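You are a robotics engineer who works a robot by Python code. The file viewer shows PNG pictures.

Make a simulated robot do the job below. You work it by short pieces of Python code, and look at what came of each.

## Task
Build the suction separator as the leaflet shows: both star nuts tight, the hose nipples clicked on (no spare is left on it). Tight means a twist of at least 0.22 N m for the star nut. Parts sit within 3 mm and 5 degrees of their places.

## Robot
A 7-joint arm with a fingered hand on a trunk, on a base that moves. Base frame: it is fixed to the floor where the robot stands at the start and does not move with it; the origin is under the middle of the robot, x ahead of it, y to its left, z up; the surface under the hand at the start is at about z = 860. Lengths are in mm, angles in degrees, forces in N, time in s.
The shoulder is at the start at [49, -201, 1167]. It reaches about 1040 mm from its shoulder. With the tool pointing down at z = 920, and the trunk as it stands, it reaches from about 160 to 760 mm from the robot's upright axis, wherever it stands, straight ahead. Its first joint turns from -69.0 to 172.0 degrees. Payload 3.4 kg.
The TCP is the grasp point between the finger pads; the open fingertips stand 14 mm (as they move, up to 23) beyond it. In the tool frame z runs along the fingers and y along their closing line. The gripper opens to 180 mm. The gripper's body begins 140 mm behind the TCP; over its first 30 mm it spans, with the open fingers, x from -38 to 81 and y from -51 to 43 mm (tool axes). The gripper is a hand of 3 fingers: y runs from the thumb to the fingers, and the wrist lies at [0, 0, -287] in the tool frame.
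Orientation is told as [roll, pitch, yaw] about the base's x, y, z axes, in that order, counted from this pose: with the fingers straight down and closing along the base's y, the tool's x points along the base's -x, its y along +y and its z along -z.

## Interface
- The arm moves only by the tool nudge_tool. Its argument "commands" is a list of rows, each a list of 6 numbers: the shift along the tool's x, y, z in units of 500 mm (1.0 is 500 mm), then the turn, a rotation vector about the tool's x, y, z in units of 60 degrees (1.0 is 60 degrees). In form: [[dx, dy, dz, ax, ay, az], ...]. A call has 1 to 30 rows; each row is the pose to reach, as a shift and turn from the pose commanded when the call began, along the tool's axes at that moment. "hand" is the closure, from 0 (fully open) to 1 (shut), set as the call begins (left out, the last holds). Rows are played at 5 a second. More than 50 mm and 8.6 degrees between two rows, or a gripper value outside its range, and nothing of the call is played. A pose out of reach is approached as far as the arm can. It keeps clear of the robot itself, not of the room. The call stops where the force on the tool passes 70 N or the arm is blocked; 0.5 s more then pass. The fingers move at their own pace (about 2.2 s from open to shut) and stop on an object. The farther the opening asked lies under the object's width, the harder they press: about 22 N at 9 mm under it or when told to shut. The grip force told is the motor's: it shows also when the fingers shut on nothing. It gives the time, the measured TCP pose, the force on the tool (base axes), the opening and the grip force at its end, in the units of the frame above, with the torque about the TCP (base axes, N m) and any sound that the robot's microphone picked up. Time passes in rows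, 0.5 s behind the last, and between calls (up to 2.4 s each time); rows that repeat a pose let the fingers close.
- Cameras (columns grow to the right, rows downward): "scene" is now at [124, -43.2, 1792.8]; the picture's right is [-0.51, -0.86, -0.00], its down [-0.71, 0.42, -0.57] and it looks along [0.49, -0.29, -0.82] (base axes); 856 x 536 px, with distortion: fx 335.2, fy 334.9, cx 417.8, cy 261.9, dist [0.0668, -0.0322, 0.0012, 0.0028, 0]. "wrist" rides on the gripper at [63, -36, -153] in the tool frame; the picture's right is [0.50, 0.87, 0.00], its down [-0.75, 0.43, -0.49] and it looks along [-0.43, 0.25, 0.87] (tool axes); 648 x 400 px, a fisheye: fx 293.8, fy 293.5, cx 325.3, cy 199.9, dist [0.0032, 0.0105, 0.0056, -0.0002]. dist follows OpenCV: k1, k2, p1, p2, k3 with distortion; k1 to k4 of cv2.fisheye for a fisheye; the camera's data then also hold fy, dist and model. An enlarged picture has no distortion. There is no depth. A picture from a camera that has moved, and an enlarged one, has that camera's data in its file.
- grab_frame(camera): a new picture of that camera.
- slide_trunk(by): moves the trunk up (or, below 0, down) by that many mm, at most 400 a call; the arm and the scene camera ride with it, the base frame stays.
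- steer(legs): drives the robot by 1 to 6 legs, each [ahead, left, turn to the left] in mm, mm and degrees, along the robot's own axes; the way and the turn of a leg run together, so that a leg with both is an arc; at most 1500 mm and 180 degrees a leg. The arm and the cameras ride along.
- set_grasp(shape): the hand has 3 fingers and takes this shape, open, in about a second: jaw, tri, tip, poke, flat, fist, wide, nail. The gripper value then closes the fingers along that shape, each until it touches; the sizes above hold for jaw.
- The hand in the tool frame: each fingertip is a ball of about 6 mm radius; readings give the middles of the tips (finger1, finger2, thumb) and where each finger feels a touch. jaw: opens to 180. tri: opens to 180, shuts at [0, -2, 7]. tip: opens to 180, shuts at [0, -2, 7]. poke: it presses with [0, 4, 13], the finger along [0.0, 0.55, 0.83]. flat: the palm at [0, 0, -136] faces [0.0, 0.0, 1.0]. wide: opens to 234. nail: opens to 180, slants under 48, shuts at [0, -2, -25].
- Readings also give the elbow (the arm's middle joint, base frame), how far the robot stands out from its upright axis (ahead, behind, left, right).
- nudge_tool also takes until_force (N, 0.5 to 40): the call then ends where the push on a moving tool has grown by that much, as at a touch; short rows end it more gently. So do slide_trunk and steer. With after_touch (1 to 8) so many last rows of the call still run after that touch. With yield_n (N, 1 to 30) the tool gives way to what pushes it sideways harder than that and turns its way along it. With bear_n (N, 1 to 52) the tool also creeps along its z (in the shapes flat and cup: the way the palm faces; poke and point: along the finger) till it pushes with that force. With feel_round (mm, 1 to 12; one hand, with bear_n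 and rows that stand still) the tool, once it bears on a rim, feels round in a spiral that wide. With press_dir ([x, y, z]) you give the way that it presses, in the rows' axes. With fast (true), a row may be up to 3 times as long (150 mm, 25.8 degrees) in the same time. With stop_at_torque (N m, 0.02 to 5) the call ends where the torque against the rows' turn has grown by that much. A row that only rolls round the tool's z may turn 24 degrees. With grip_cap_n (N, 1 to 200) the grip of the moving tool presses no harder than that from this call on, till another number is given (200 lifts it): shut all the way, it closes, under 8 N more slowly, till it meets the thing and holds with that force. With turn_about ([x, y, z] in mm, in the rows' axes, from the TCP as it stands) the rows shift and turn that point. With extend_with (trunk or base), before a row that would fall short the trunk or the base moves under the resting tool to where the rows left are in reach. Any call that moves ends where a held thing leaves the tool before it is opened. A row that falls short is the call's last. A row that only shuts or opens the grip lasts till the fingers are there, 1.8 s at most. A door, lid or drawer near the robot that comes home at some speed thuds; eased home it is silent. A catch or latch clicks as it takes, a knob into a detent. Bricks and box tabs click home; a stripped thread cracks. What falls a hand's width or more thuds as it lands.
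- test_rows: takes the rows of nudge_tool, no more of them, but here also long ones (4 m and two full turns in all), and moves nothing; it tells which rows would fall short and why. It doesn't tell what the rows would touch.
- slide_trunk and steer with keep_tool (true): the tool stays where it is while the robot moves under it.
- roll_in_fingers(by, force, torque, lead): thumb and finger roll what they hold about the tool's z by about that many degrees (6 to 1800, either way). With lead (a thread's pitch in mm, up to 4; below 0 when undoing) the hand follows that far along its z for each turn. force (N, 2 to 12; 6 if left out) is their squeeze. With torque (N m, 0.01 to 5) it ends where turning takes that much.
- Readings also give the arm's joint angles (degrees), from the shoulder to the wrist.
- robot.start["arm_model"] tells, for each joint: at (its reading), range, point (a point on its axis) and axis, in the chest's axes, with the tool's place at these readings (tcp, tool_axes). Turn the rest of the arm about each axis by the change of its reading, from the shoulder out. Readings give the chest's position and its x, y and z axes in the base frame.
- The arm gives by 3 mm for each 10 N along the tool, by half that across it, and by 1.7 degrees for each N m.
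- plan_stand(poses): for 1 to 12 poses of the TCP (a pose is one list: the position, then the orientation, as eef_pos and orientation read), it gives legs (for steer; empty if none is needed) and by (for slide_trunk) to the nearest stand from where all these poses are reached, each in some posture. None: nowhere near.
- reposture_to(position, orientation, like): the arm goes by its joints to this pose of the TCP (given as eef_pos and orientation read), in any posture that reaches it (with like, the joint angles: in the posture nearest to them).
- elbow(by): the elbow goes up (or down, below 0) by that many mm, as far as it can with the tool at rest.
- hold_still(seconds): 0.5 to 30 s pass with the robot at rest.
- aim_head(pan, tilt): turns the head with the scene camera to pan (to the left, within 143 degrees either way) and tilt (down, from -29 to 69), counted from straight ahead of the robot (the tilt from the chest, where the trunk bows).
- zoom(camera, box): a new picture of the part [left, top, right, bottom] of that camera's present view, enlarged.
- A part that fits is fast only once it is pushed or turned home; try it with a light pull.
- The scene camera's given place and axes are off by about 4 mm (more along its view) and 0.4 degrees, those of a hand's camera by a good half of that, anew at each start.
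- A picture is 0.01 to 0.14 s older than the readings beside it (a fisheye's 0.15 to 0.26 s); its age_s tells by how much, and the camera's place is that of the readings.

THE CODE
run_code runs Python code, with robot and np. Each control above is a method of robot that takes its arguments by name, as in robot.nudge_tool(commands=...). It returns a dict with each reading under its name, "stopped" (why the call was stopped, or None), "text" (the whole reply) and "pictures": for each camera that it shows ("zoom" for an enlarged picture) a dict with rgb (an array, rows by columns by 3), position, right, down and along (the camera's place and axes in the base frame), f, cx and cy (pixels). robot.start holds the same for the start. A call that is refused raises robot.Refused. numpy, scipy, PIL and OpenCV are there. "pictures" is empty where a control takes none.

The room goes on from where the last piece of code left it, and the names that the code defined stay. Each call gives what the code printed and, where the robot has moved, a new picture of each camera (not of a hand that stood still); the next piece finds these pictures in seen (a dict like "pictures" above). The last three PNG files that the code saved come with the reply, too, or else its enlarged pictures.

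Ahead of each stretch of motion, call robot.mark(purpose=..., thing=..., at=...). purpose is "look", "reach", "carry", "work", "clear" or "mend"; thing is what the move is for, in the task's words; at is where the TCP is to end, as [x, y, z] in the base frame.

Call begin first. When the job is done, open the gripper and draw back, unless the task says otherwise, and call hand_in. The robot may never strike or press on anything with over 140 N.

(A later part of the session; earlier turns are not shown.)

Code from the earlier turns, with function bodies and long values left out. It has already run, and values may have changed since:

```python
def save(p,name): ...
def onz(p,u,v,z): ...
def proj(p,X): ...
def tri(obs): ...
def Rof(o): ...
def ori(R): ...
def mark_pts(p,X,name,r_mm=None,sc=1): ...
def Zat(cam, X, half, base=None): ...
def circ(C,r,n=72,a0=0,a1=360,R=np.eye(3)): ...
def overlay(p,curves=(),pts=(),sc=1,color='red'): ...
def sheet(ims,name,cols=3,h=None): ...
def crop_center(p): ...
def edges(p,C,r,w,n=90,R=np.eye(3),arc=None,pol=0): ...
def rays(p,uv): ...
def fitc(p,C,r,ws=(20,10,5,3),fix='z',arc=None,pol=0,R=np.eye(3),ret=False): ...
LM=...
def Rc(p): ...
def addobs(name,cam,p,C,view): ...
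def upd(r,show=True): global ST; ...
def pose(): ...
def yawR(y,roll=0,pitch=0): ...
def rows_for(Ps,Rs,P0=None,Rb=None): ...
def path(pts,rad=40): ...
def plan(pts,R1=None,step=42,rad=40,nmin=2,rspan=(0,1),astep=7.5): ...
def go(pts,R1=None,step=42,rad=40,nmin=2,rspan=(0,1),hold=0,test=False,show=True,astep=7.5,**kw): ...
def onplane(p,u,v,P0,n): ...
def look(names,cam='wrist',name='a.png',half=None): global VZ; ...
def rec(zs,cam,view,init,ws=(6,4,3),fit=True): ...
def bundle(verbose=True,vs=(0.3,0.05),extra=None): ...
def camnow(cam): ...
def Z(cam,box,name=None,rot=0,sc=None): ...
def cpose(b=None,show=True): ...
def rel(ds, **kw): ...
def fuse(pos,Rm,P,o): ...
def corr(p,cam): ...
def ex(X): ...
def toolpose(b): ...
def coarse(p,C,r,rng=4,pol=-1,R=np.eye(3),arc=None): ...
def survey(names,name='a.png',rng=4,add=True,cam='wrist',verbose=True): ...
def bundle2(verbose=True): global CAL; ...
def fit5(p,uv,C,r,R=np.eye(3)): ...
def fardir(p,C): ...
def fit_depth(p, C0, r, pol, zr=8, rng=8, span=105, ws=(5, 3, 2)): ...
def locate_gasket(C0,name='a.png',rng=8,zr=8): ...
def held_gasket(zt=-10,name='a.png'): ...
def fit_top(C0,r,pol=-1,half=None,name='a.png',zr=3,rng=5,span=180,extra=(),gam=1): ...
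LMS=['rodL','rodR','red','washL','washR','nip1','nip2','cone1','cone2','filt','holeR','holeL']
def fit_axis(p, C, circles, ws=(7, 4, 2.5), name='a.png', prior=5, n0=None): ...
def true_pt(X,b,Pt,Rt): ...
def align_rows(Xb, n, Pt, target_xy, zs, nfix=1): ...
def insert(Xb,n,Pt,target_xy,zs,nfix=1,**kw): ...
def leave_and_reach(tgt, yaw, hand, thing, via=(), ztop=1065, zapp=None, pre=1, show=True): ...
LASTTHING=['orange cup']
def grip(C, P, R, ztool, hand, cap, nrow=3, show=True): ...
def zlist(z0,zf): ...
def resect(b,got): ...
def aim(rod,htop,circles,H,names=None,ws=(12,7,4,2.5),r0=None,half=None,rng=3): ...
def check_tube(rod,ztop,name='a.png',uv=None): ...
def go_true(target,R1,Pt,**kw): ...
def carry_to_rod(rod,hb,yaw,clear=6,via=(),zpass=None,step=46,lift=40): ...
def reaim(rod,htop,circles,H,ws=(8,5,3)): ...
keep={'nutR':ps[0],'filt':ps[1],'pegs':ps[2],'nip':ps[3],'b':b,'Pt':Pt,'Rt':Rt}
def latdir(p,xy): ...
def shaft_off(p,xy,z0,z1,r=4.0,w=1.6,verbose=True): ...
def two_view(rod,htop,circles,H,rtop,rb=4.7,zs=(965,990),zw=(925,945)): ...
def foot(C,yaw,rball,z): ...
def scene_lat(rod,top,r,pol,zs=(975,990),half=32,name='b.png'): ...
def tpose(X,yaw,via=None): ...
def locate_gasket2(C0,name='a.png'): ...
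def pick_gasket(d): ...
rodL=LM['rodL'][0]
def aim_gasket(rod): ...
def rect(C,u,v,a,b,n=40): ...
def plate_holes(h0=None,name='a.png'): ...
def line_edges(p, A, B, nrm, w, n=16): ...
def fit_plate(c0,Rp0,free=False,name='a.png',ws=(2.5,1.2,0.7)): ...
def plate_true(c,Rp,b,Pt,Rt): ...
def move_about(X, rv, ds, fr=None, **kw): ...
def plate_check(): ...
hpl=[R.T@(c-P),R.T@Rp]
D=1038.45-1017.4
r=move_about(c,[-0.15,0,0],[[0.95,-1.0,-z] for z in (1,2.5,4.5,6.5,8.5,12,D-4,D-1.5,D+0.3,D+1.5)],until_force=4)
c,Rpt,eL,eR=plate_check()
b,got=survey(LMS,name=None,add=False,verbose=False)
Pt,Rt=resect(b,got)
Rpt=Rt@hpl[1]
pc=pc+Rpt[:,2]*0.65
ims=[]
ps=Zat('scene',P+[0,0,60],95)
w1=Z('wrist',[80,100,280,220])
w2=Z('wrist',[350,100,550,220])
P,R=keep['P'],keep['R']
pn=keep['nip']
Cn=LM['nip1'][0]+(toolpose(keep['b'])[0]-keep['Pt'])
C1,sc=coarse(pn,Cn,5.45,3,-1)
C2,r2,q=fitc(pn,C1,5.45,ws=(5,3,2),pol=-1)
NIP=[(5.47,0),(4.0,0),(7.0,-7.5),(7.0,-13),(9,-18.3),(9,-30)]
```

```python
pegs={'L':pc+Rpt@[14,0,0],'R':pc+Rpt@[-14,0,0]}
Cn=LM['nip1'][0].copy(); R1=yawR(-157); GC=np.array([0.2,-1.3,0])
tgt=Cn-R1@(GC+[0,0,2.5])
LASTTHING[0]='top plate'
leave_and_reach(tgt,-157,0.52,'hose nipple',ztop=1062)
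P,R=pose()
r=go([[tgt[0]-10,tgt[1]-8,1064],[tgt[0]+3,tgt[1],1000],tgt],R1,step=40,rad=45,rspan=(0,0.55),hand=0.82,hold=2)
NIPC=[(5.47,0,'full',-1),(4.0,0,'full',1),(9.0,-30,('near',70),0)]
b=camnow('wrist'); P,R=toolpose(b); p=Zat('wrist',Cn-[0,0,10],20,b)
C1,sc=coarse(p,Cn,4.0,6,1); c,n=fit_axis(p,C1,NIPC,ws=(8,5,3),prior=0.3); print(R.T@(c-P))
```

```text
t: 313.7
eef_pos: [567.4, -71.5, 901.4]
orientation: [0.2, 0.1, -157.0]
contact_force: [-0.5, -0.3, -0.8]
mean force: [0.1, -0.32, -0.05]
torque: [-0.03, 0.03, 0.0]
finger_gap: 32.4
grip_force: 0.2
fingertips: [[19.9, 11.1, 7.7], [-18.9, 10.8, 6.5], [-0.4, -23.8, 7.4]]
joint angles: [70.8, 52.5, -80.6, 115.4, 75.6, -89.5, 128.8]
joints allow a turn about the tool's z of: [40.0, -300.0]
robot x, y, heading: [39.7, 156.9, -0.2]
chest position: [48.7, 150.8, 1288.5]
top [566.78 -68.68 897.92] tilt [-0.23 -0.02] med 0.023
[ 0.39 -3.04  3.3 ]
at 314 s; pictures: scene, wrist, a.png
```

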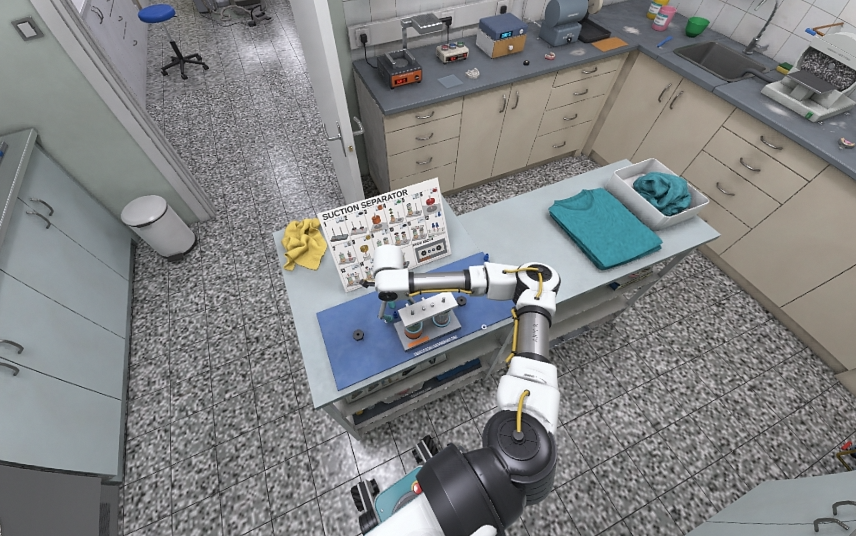

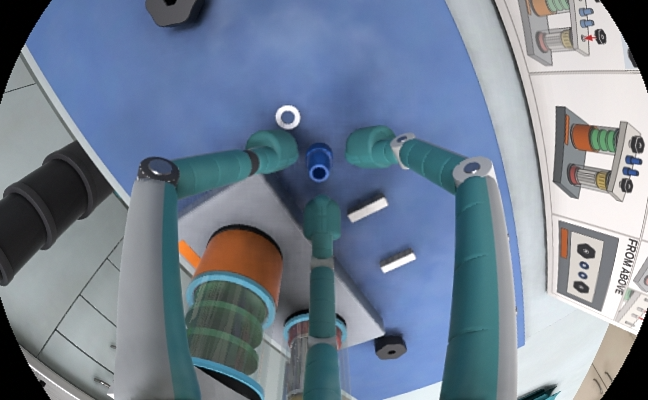

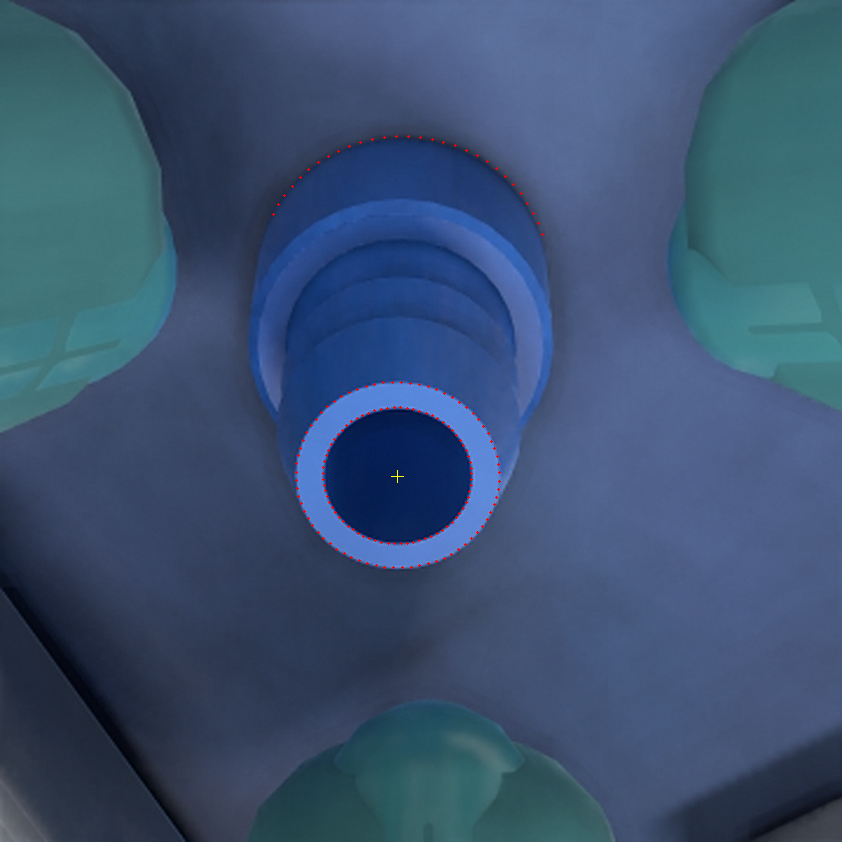

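```python
LMS.remove('nip1')
e=(c-P)-R@(GC+[0,0,-1.5])
r=rel([e*0.7,e]+[e]*5,hand=1.0,grip_cap_n=6)
b=camnow('wrist'); P,R=toolpose(b); C=P+R@(GC+[0,0,-1.5]); p=Zat('wrist',C-[0,0,10],20,b)
C1,sc=coarse(p,C,4.0,4,1); c,n=fit_axis(p,C1,NIPC,ws=(8,5,3),prior=3); print(R.T@(c-P))
```

```text
t: 315.7
eef_pos: [567.1, -70.1, 895.5]
orientation: [0.2, 0.1, -157.0]
contact_force: [-0.4, -0.4, -0.2]
mean force: [0.12, -0.08, 0.15]
torque: [0.01, 0.02, 0.02]
finger_gap: 9.8
grip_force: 5.9
fingertips: [[10.7, 6.3, 7.5], [-7.6, 5.5, 7.0], [0.4, -10.1, 7.6]]
touch: [[6.9, 2.5, 7.0], [-5.0, 2.8, 6.7], [-0.3, -6.0, 6.8]]
joint angles: [70.3, 52.4, -80.8, 115.4, 75.2, -89.1, 128.9]
joints allow a turn about the tool's z of: [40.0, -300.0]
robot x, y, heading: [39.7, 156.9, -0.2]
chest position: [48.7, 150.8, 1288.5]
top [568.01 -68.79 897.72] tilt [ 0.06 -0.  ] med 0.020
[ 1.38 -0.97 -2.01]
at 316 s; pictures: scene, wrist, a.png
```

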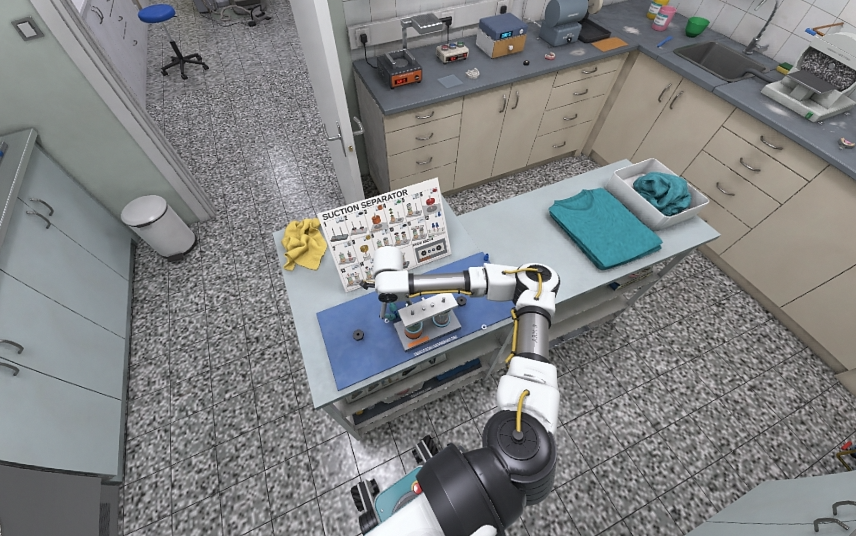

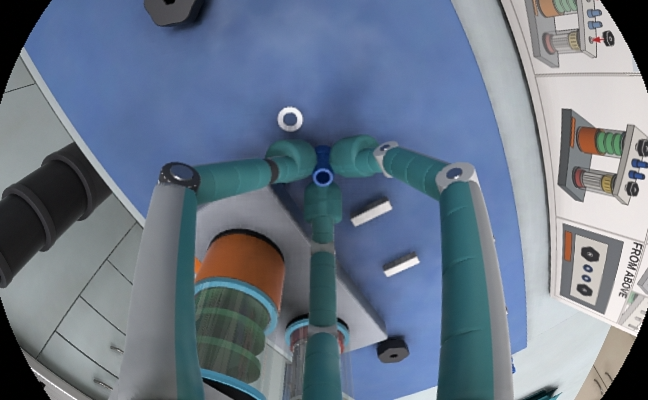

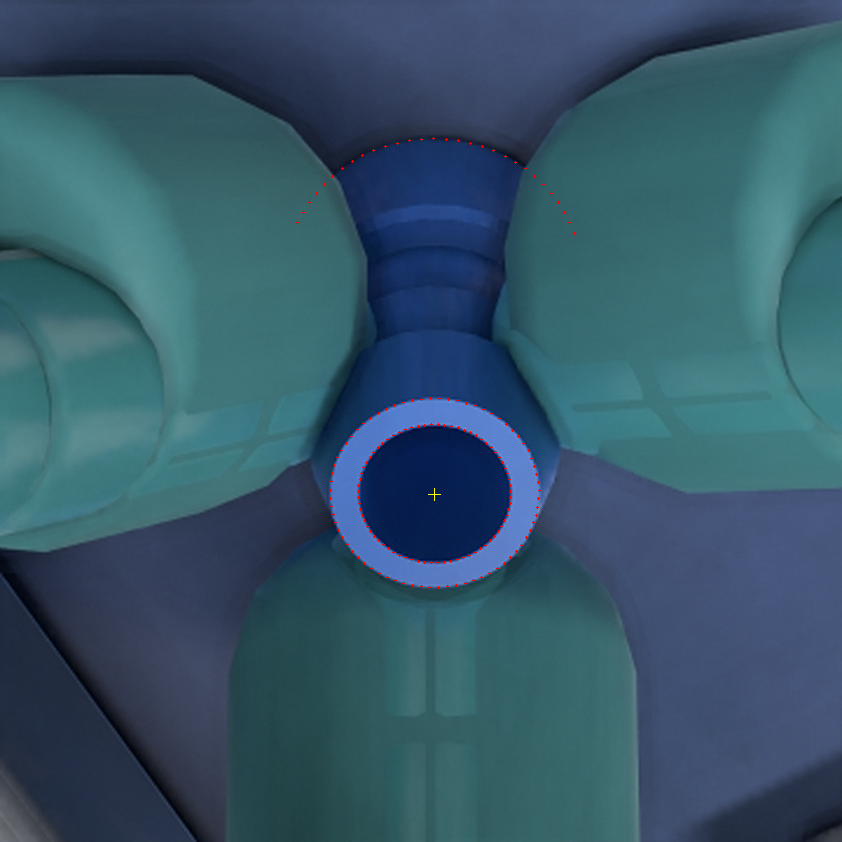

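```python
hn=R.T@(c-P); R1=yawR(-127)
tgt=pegs['L']+[0,0,11.8+4+30]-R1@hn
robot.mark(purpose='carry',thing='hose nipple',at=[tgt[0],tgt[1],1046])
P,R=pose()
r=go([[P[0]+2,P[1],1082],[tgt[0],tgt[1],1086],tgt],R1,step=42,rad=30,rspan=(0.45,0.92),hold=2,grip_cap_n=10)
def aim_nip(peg,hn):
    b,got=survey(LMS,name=None,add=False,verbose=False); print(list(got)); Pt,Rt=resect(b,got); P,R=toolpose(b)
    C=P+R@hn; p=Zat('wrist',C-[0,0,14],22,b)
    C1,sc=coarse(p,C,4.0,4,1); c,n=fit_axis(p,C1,[(5.47,0,'full',-1),(4.0,0,'full',1),(9.0,-30,('near',25),0),(9.0,-18.9,('near',20),0)][:3],ws=(8,5,3),prior=3); hn=R.T@(c-P)
    Xb=true_pt(c-30*n,b,Pt,Rt); n=Rt@R.T@n; print('in tool',hn,'bottom-peg',Xb-pegs[peg],'n',n)
    return Xb,n,Pt,hn
Xb,n,Pt,hn=aim_nip('L',hn)
ps=Zat('scene',pegs['L']+[0,0,20],35); save(ps,'b.png')
```

```text
t: 318.5
eef_pos: [478.8, -128.1, 1064.8]
orientation: [0.0, -0.1, -127.2]
contact_force: [0.3, 0.1, 0.3]
mean force: [-0.28, 0.04, -0.46]
torque: [-0.01, 0.02, -0.02]
finger_gap: 10.6
grip_force: 10.0
fingertips: [[10.7, 6.3, 7.5], [-8.0, 3.7, 6.3], [-0.6, -9.4, 5.5]]
touch: [[7.1, 2.5, 7.1], [-3.8, 3.7, 5.8], [-0.4, -6.0, 5.1]]
joint angles: [81.3, 67.9, -67.3, 132.4, 96.4, -102.9, 101.4]
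joints allow a turn about the tool's z of: [70.0, -270.0]
robot x, y, heading: [39.6, 156.9, -0.2]
chest position: [49.6, 151.5, 1289.3]
['rodL', 'washL', 'washR']
true TCP [ 477.63 -130.82 1063.24] shift [-1.32 -2.49 -1.48] +- [0.23 0.2  0.46] rot [ 0.05 -0.26  0.1 ] cost 3.7 n 3
top [ 479.6  -126.25 1067.28] tilt [-0.58  1.61] med 0.021
in tool [ 2.05 -0.74 -2.56] bottom-peg [ 0.14 -2.89 18.05] n [0.02 0.01 1.  ]
at 319 s; pictures: scene, wrist, a.png, b.png
```

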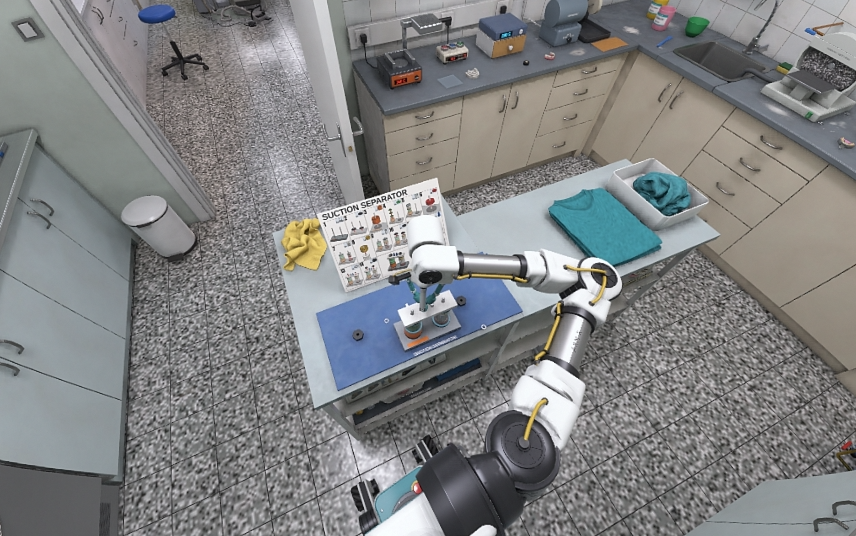

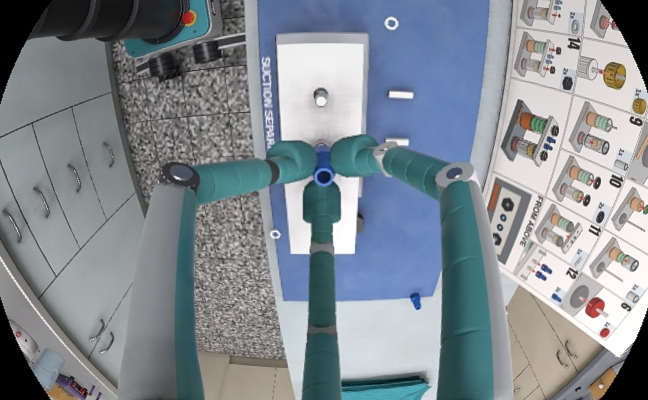

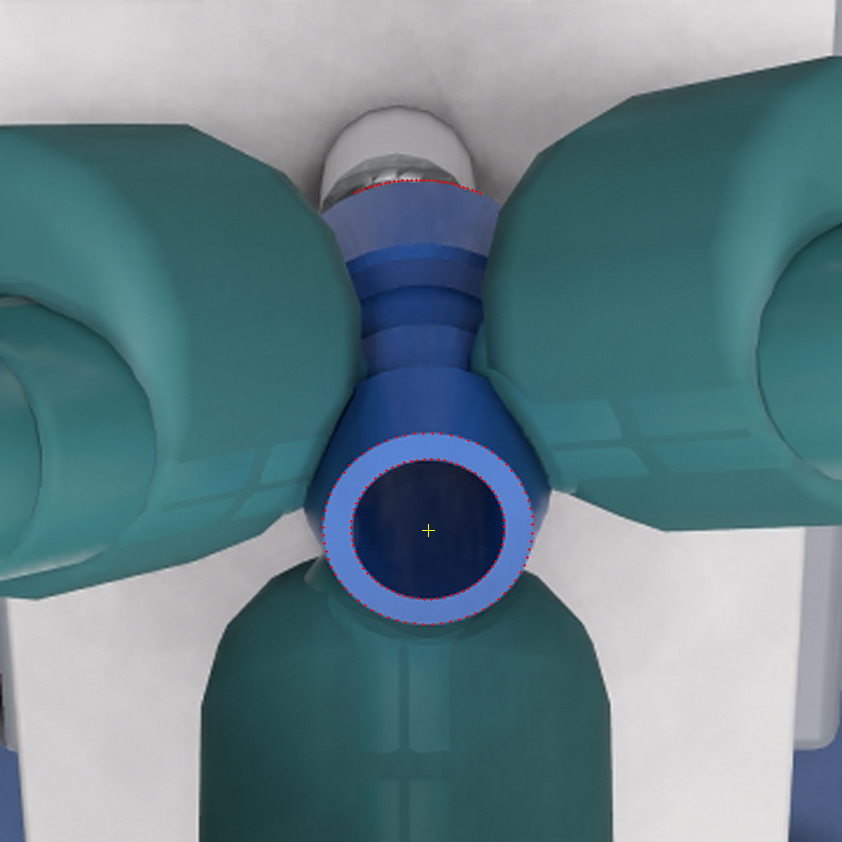

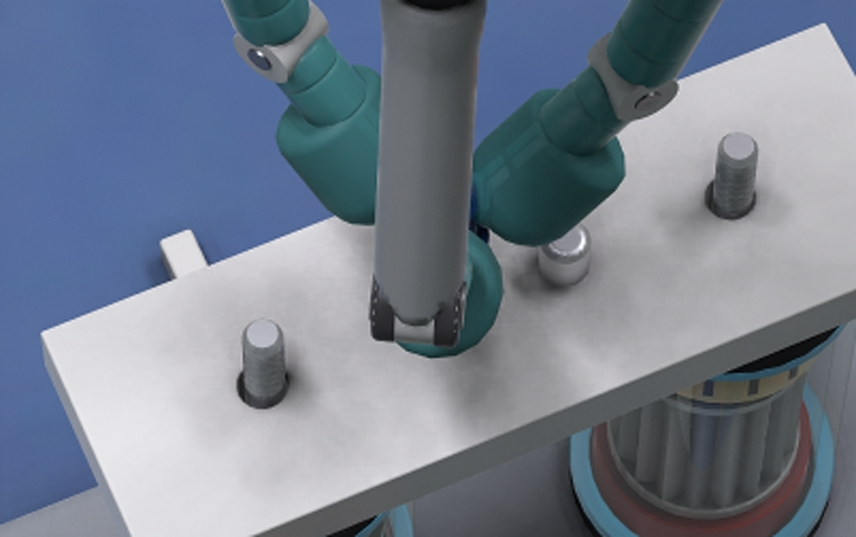

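```python
def aim_nip2(sx,hn,Pt=None):
    b=camnow('wrist'); P,R=toolpose(b)
    c0=pc-[0,0,.65]+(P-Pt if Pt is not None else 0)
    b,cp,Rp,x=fit_plate(c0,Rpt,name='b.png',ws=(3.5,1.5,0.7))
    peg=cp+Rp@[14*sx,0,0.65]
    C=P+R@hn; p=Zat('wrist',C-[0,0,14],22,b)
    C1,sc=coarse(p,C,4.0,4,1); c,n=fit_axis(p,C1,[(5.47,0,'full',-1),(4.0,0,'full',1),(9.0,-30,('near',25),0)],ws=(8,5,3),prior=3,name=None); hn=R.T@(c-P)
    Xb=c-30*n; print('in tool',hn,'bottom-peg',Xb-peg,'top-peg',c-peg,'n',n)
    overlay(p,[circ(peg,4.9),circ(peg+[0,0,10.3],4.9),circ(Xb,9),circ(c-18.3*n,8.5),circ(c,5.47)],[c],sc=1.3).save('a.png')
    return Xb,n,P,hn,peg,Rp
Xb,n,P,hn,peg,Rp=aim_nip2(1,hn,Pt)
```

```text
plate [ 476.02 -137.76 1019.24] tool [-9.23  3.38 45.49] n [-0.   -0.01  1.  ] az 83.04 dims [85.02 27.98] med 0.022 [16, 16, 16, 16, 16, 11, 16, 13]
top [ 479.61 -126.23 1067.32] tilt [-0.52  1.82] med 0.020
in tool [ 2.06 -0.75 -2.6 ] bottom-peg [ 0.94 -2.63 17.32] top-peg [ 1.89 -2.36 47.31] n [0.03 0.01 1.  ]
at 319 s; pictures: b.png, a.png
```

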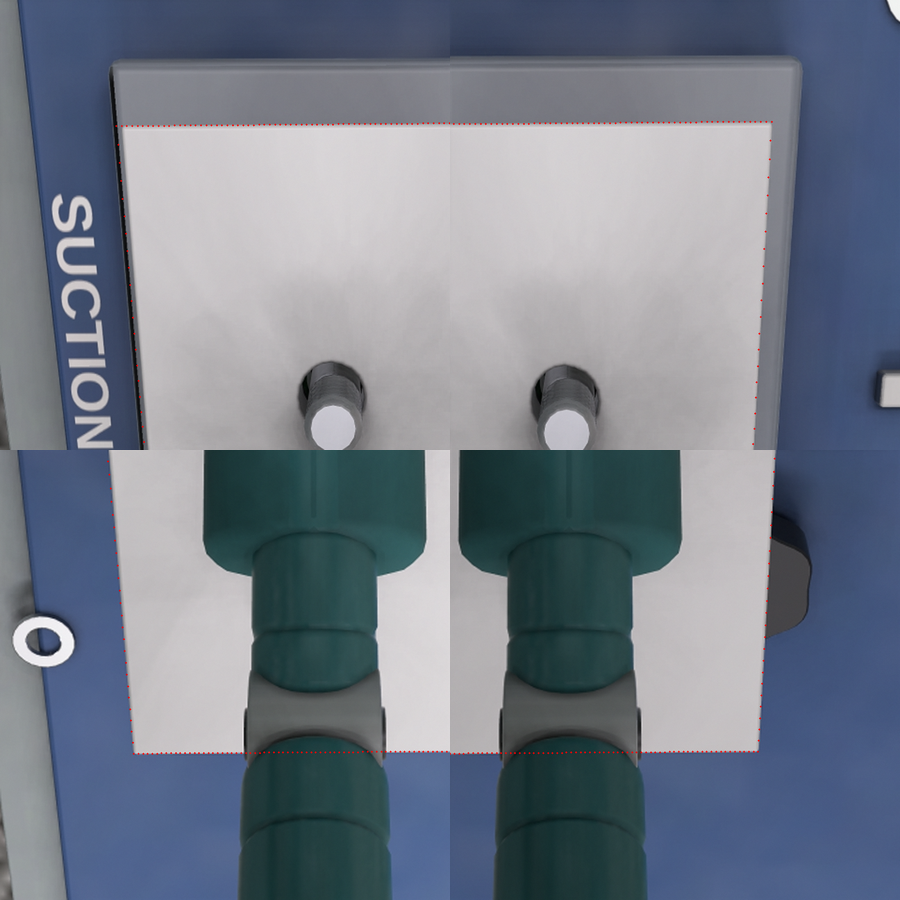

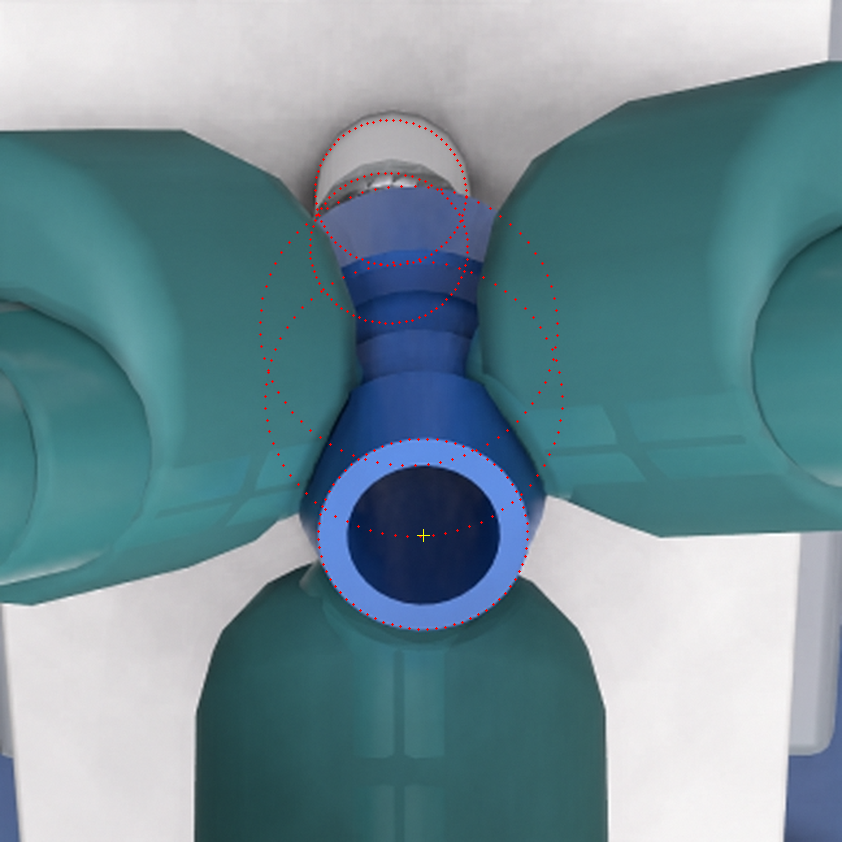

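```python
tilt=np.degrees(np.cross(n,[0,0,1]))*0.9
H=Xb[2]-peg[2]+0.5
r=move_about(Xb,tilt,[[-0.9,3.0,-z] for z in (0.5,2,4,6,8,10,12,14,16,H,H+1)],until_force=5)
print(r['stopped'], r.get('sound'))
Xb,n,P,hn,peg,Rp=aim_nip2(1,hn,None)
```

```text
t: 321.1
eef_pos: [474.8, -125.5, 1044.4]
orientation: [0.8, 1.1, -127.2]
contact_force: [-0.4, -1.2, 3.8]
torque: [-0.01, 0.0, -0.03]
finger_gap: 10.7
grip_force: 10.3
fingertips: [[11.6, 4.5, 6.3], [-6.8, 5.6, 6.0], [-0.6, -9.4, 5.5]]
touch: [[7.7, 3.1, 7.5], [-3.0, 4.1, 6.0], [0.8, -5.0, 6.0]]
joint angles: [78.7, 69.3, -68.1, 134.5, 93.0, -99.7, 101.6]
joints allow a turn about the tool's z of: [70.0, -270.0]
robot x, y, heading: [39.7, 156.9, -0.2]
chest position: [49.2, 151.5, 1289.3]
heard: snap
None None
plate [ 474.15 -137.51 1019.81] tool [-10.43   6.14  24.58] n [-0.01 -0.03  1.  ] az 83.39 dims [85.02 27.98] med 0.043 [16, 16, 16, 16, 16, 9, 16, 11]
top [ 476.2  -123.01 1047.99] tilt [-0.79  0.31] med 0.018
in tool [ 2.93 -0.61 -3.42] bottom-peg [ 0.28  0.2  -2.91] top-peg [ 0.44  0.62 27.09] n [0.01 0.01 1.  ]
at 321 s; pictures: scene, wrist, b.png, a.png
```

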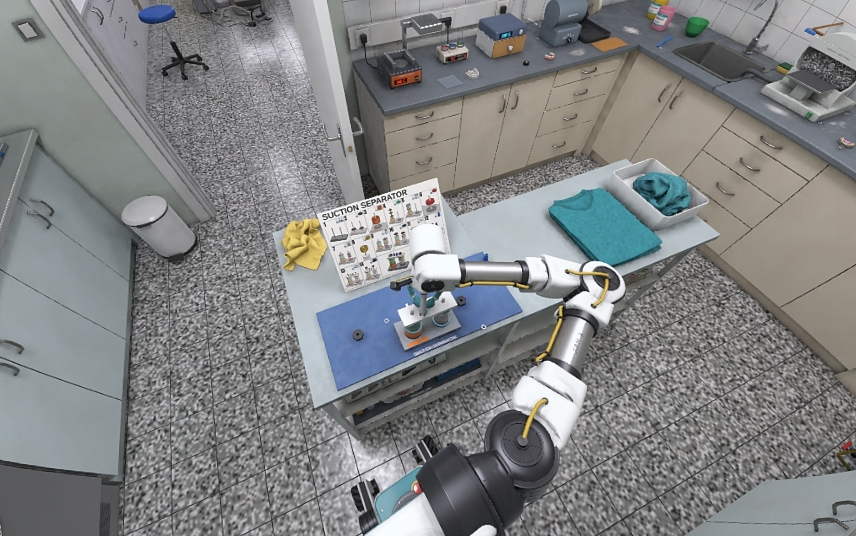

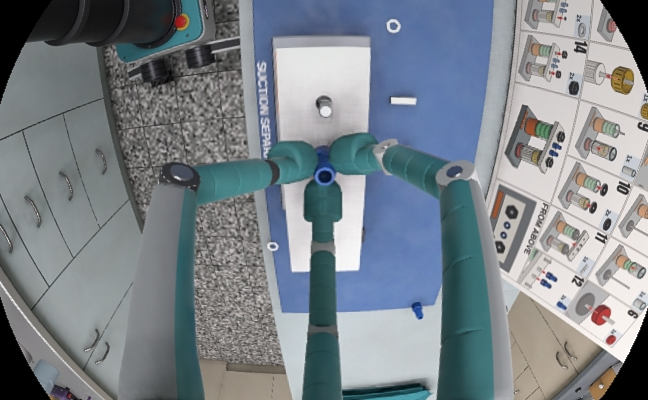

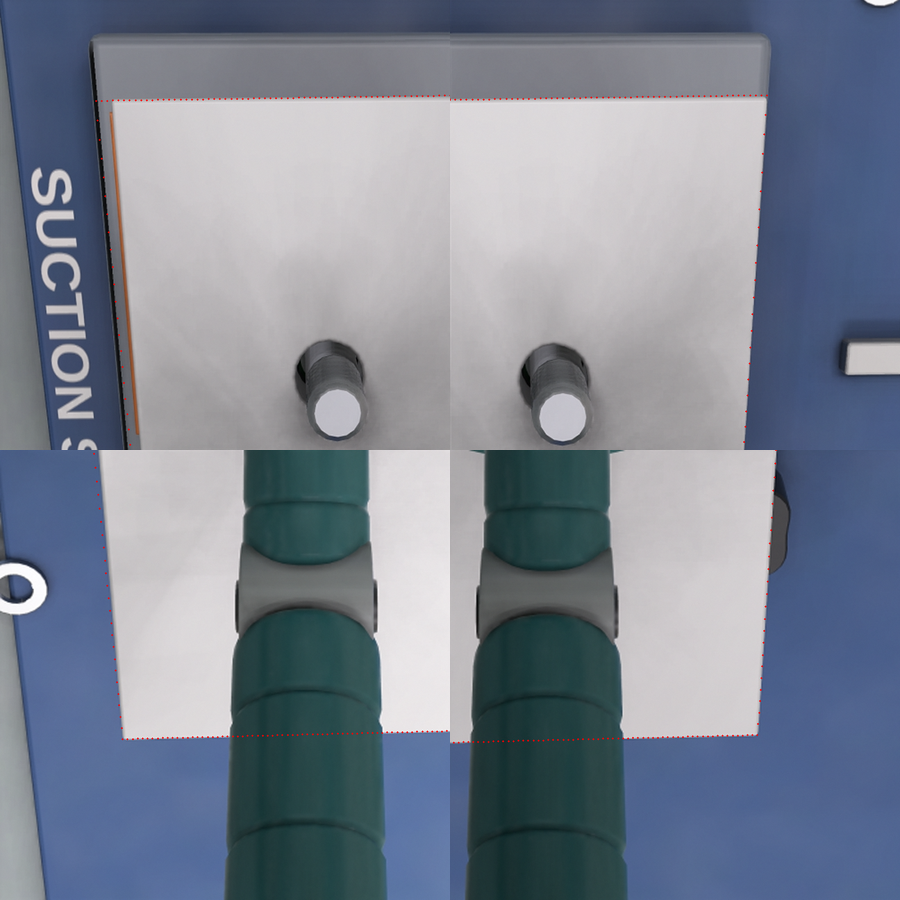

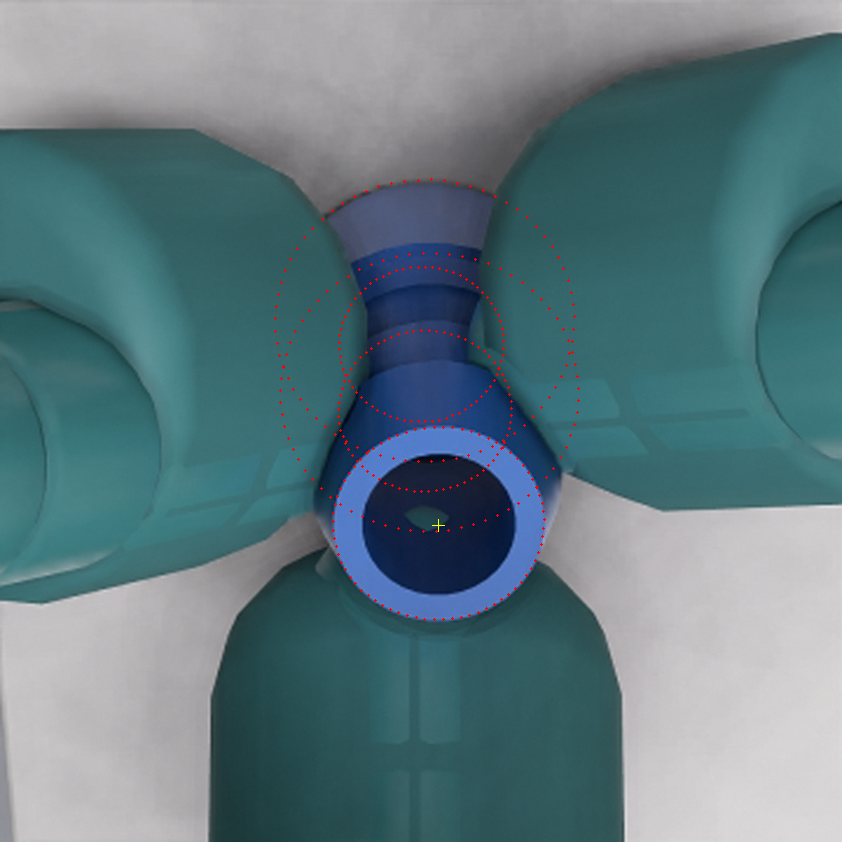

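```python
robot.mark(purpose='work',thing='hose nipple',at=[474.8,-125.5,1047.5])
b0=camnow('scene'); s0=Zat('scene',rodL-[0,0,18],22,b0)
r=rel([[0,0,-1.2],[0,0,-1.2],[0,0,1.5],[0,0,4],[0,0,4],[0,0,4]])
s1=Zat('scene',rodL-[0,0,18],22)
b=camnow('wrist'); P,R=toolpose(b); C=P+R@hn; p=Zat('wrist',C-[0,0,14],22,b)
C1,sc=coarse(p,C,4.0,4,1); c,n=fit_axis(p,C1,[(5.47,0,'full',-1),(4.0,0,'full',1),(9.0,-30,('near',25),0)],ws=(8,5,3),prior=3,name=None); print(R.T@(c-P))
sheet([s0,s1],'a.png',2,h=450); save(p,'b.png')
for s in (s0,s1):
    C0=pc+Rpt@[50,0,0]; C1,sc=coarse(s,C0,4.9,3,1); a=fardir(s,C1); print(fitc(s,C1,4.9,ws=(5,3,2),pol=1,arc=(a+90,a+270)))
```

```text
t: 322.5
eef_pos: [475.1, -125.5, 1046.3]
orientation: [0.8, 1.1, -127.2]
contact_force: [-0.5, -0.8, -1.7]
mean force: [0.04, -1.02, -1.84]
torque: [0.0, 0.05, -0.01]
finger_gap: 10.4
grip_force: 10.7
fingertips: [[10.2, 6.7, 7.0], [-7.6, 5.2, 7.7], [-0.6, -9.4, 5.5]]
touch: [[6.8, 3.5, 7.0], [-3.9, 4.3, 7.7], [-0.1, -5.1, 6.1]]
joint angles: [79.0, 69.1, -67.9, 134.5, 93.4, -100.1, 101.7]
joints allow a turn about the tool's z of: [70.0, -270.0]
robot x, y, heading: [39.7, 156.9, -0.2]
chest position: [49.7, 151.2, 1289.3]
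top [ 476.63 -123.58 1048.91] tilt [-0.36  0.71] med 0.020
[ 2.58 -0.09 -2.42]
(array([ 480.97,  -90.36, 1017.74]), np.float64(4.981818274619594), np.float64(1.0))
(array([ 482.61,  -91.  , 1017.74]), np.float64(5.046558644000015), np.float64(1.0))
at 323 s; pictures: scene, wrist, a.png, b.png
```

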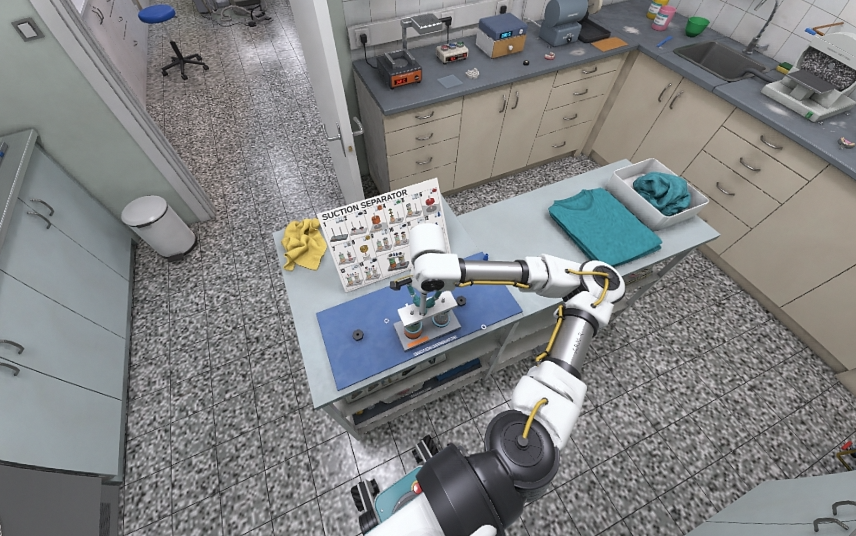

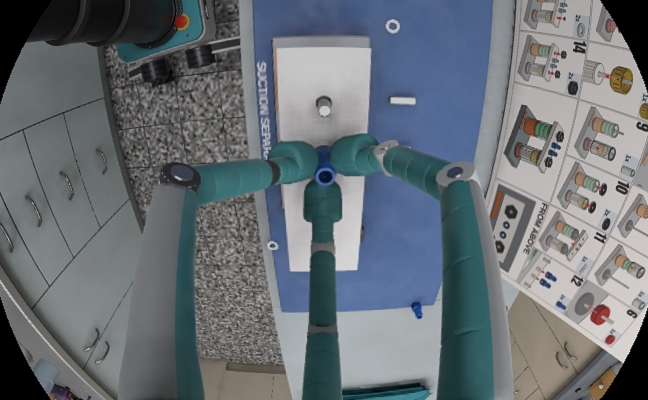

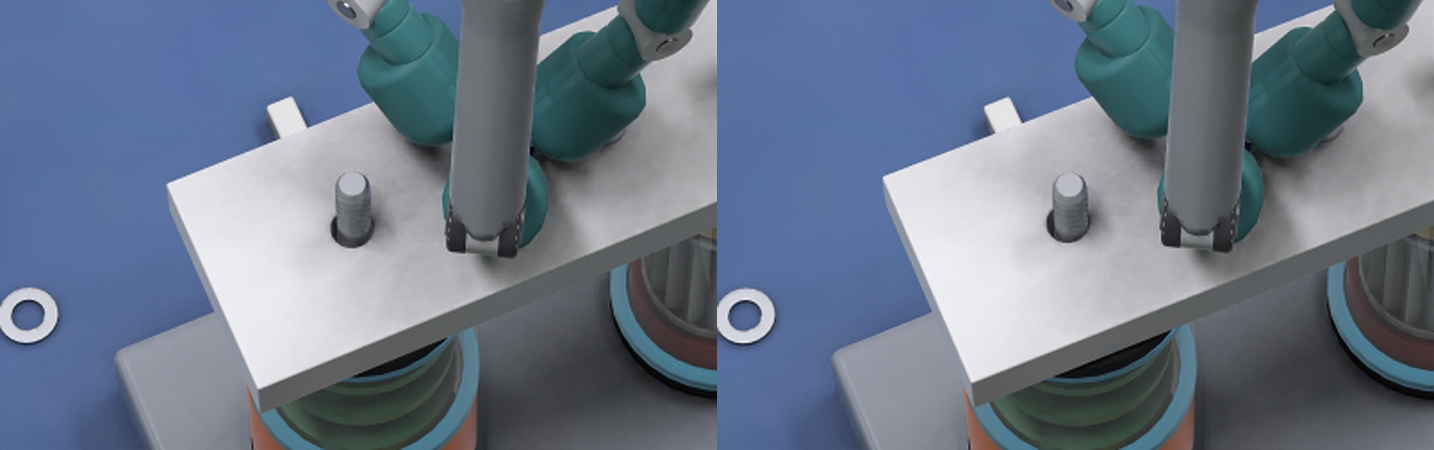

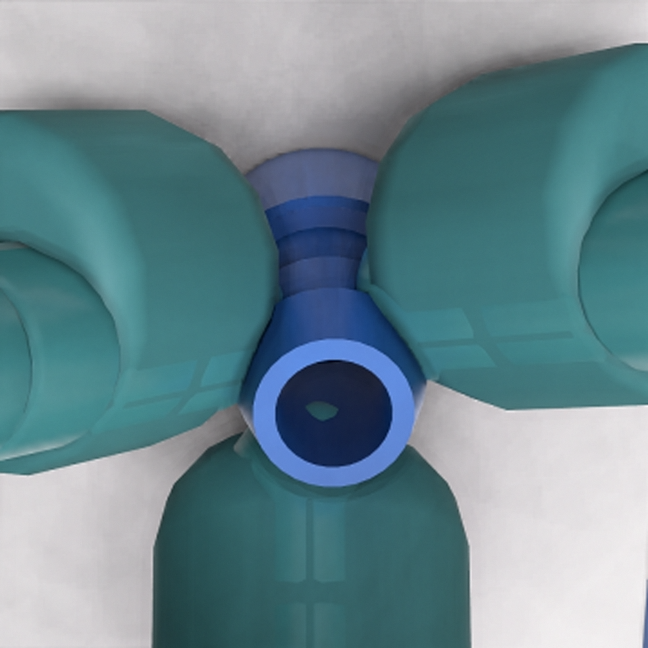

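```python
r=rel([[0,0,-2],[0,0,-3.4]])
Cn=LM['nip2'][0].copy(); R1=yawR(-127)
tgt=Cn-R1@(GC+[0,0,3.5])
leave_and_reach(tgt,-127,0.86,'hose nipple',ztop=1072,pre=2)
P,R=pose()
r=go([[P[0]+40,P[1]-90,1074],[tgt[0]-8,tgt[1]+25,1020],[tgt[0],tgt[1],950],tgt],R1,step=46,rad=60,hand=0.82,hold=2)
b=camnow('wrist'); P,R=toolpose(b); p=Zat('wrist',Cn-[0,0,10],20,b)
C1,sc=coarse(p,Cn,4.0,7,1); c,n=fit_axis(p,C1,NIPC,ws=(8,5,3),prior=0.3); print(R.T@(c-P))
ps=Zat('scene',pc+[0,0,0],70); save(ps,'b.png')
```

```text
t: 323.2
eef_pos: [475.6, -125.2, 1044.6]
orientation: [0.8, 1.1, -127.2]
contact_force: [-0.5, -1.1, 0.6]
torque: [-0.01, 0.0, 0.03]
finger_gap: 10.4
grip_force: 9.4
fingertips: [[10.2, 6.7, 7.0], [-7.6, 5.2, 7.7], [-0.6, -9.4, 5.5]]
touch: [[7.0, 3.9, 7.1], [-3.9, 3.9, 6.8], [1.0, -5.0, 6.1]]
joint angles: [78.7, 69.1, -68.0, 134.6, 93.0, -99.9, 101.7]
joints allow a turn about the tool's z of: [70.0, -270.0]
robot x, y, heading: [39.8, 156.9, -0.2]
chest position: [49.6, 151.1, 1289.3]
t: 329.4
eef_pos: [599.9, -477.1, 899.8]
orientation: [0.2, 0.0, -127.1]
contact_force: [-0.4, -0.1, -0.5]
mean force: [0.02, -0.22, 0.11]
torque: [0.02, -0.03, 0.05]
finger_gap: 33.2
grip_force: 0.0
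fingertips: [[19.1, 10.8, 7.1], [-19.3, 11.1, 7.1], [0.1, -23.8, 7.0]]
joint angles: [70.2, 66.4, -73.9, 69.8, 82.9, -84.1, 39.5]
joints allow a turn about the tool's z of: [130.0, -210.0]
robot x, y, heading: [39.7, 156.9, -0.2]
chest position: [50.0, 148.8, 1288.0]
top [ 599.33 -474.58  897.39] tilt [-0.48  0.04] med 0.023
[ 1.78 -2.04  2.43]
at 329 s; pictures: scene, wrist, a.png, b.png
```

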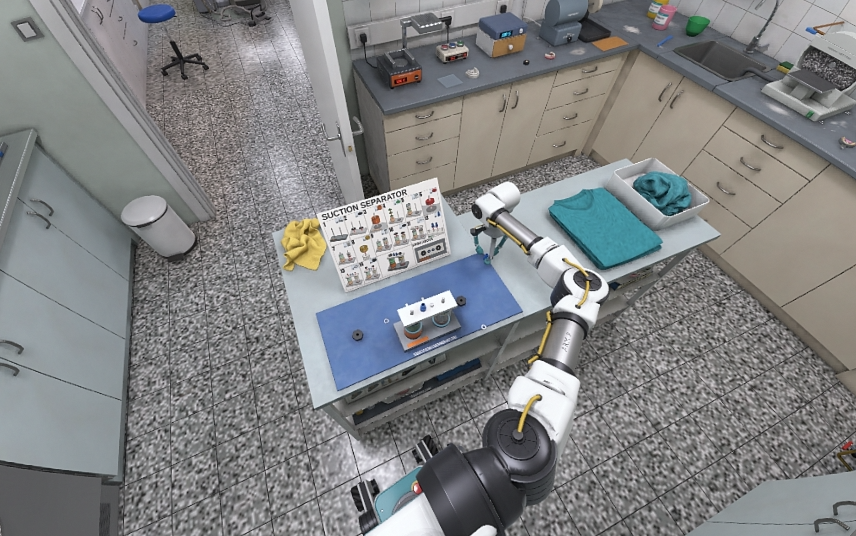

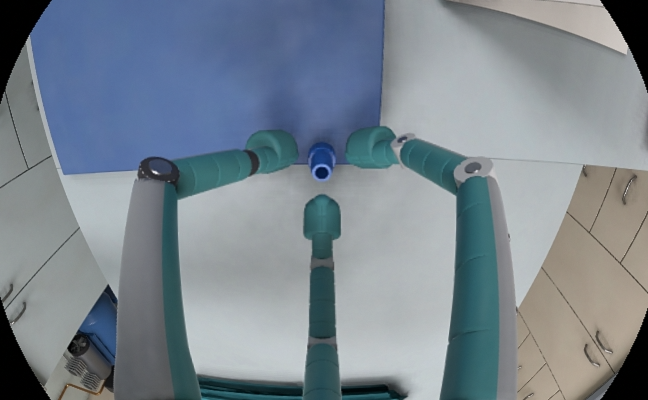

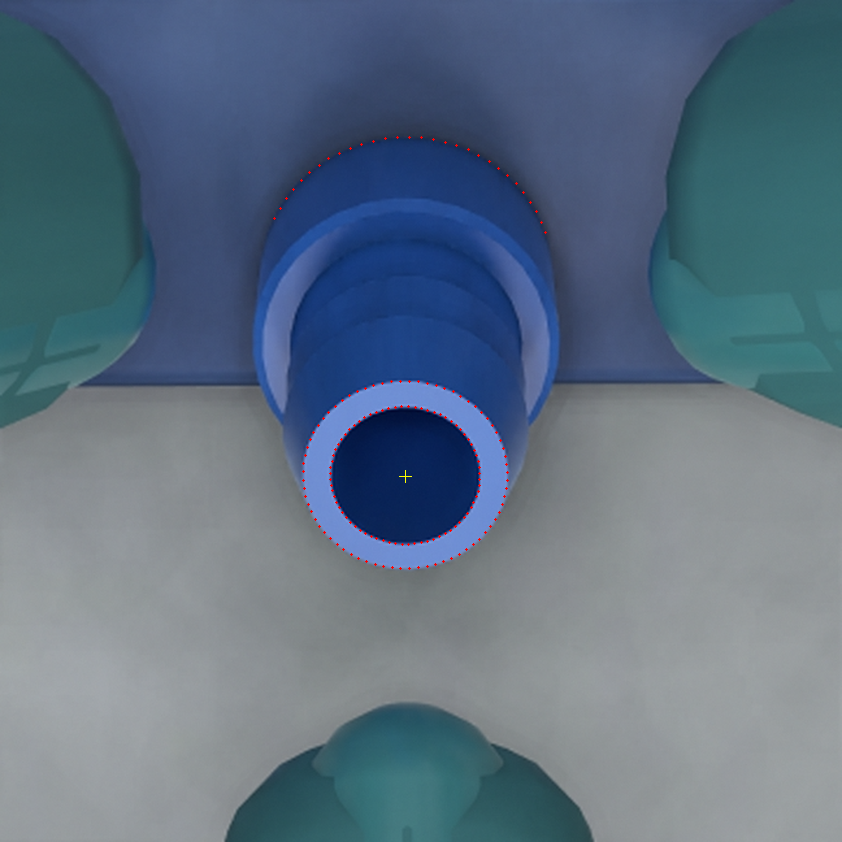

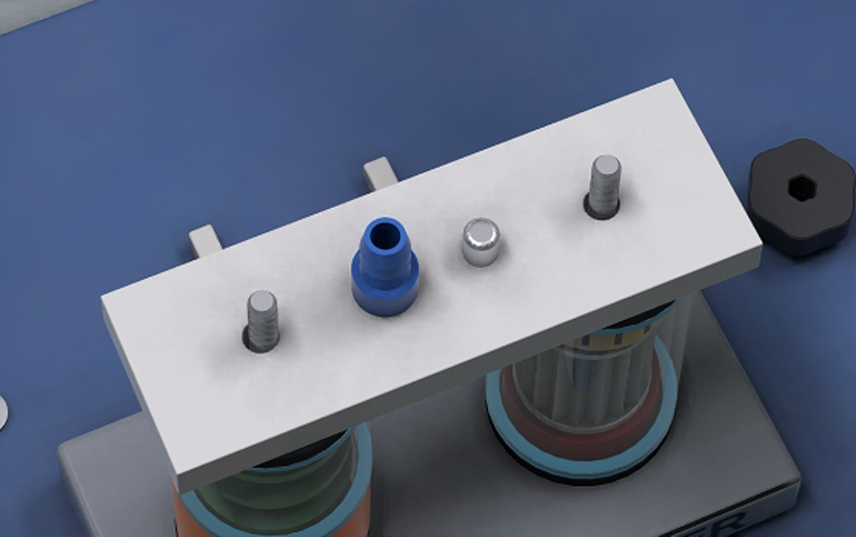

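```python
LMS.remove('nip2')
e=(c-P)-R@np.array([0.6,-1.1,0.3])
r=rel([e*0.7,e]+[e]*5,hand=1.0,grip_cap_n=6)
b=camnow('wrist'); P,R=toolpose(b); C=P+R@np.array([0.8,-1.1,0.0]); p=Zat('wrist',C-[0,0,10],20,b)
C1,sc=coarse(p,C,4.0,4,1); c,n=fit_axis(p,C1,[(5.47,0,'full',-1),(4.0,0,'full',1),(9.0,-30,('near',30),0)],ws=(8,5,3),prior=3); hn=R.T@(c-P); print(hn)
LM['nipL']=(pegs['L']+[0,0,30],5.47); LM['pegR']=(pegs['R']+[0,0,11.8],3.2)
bs,gs=survey(['rodL','rodR','washL','washR','nipL','pegR'],name='b.png',add=False,cam='scene')
```

```text
t: 331.2
eef_pos: [600.9, -474.7, 897.2]
orientation: [0.2, 0.0, -127.1]
contact_force: [0.5, -0.1, 0.1]
mean force: [0.0, -0.04, 0.13]
torque: [0.03, -0.03, 0.0]
finger_gap: 8.7
grip_force: 4.4
fingertips: [[9.6, 5.0, 7.2], [-11.4, 7.4, 7.2], [-0.4, -8.1, 7.2]]
touch: [[5.0, 4.7, 7.4], [-7.1, 4.5, 6.6], [-0.7, -4.2, 6.8]]
joint angles: [70.0, 66.2, -73.9, 69.8, 82.8, -83.9, 39.8]
joints allow a turn about the tool's z of: [130.0, -210.0]
robot x, y, heading: [39.7, 156.9, -0.2]
chest position: [50.0, 148.8, 1288.0]
top [ 601.55 -475.96  897.28] tilt [0.07 1.75] med 0.021
[-0.69  1.11 -0.  ]
rodL d [ 0.26 -0.16] r 2.87/2.97 q 0.92 sc 4.1 
rodR d [ 0.24 -0.13] r 2.89/2.97 q 0.97 sc 3.6 
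washL d [ 0.37 -0.13] r 7.84/7.85 q 1.00 sc 5.0 
washR d [ 0.43 -0.33] r 7.84/7.85 q 1.00 sc 5.0 
nipL d [-0.68  0.28] r 5.11/5.47 q 0.93 sc 1.0 REJ
pegR d [-1.54  0.54] r 3.60/3.20 q 0.80 sc 3.4 REJ
at 331 s; pictures: scene, wrist, a.png, b.png
```

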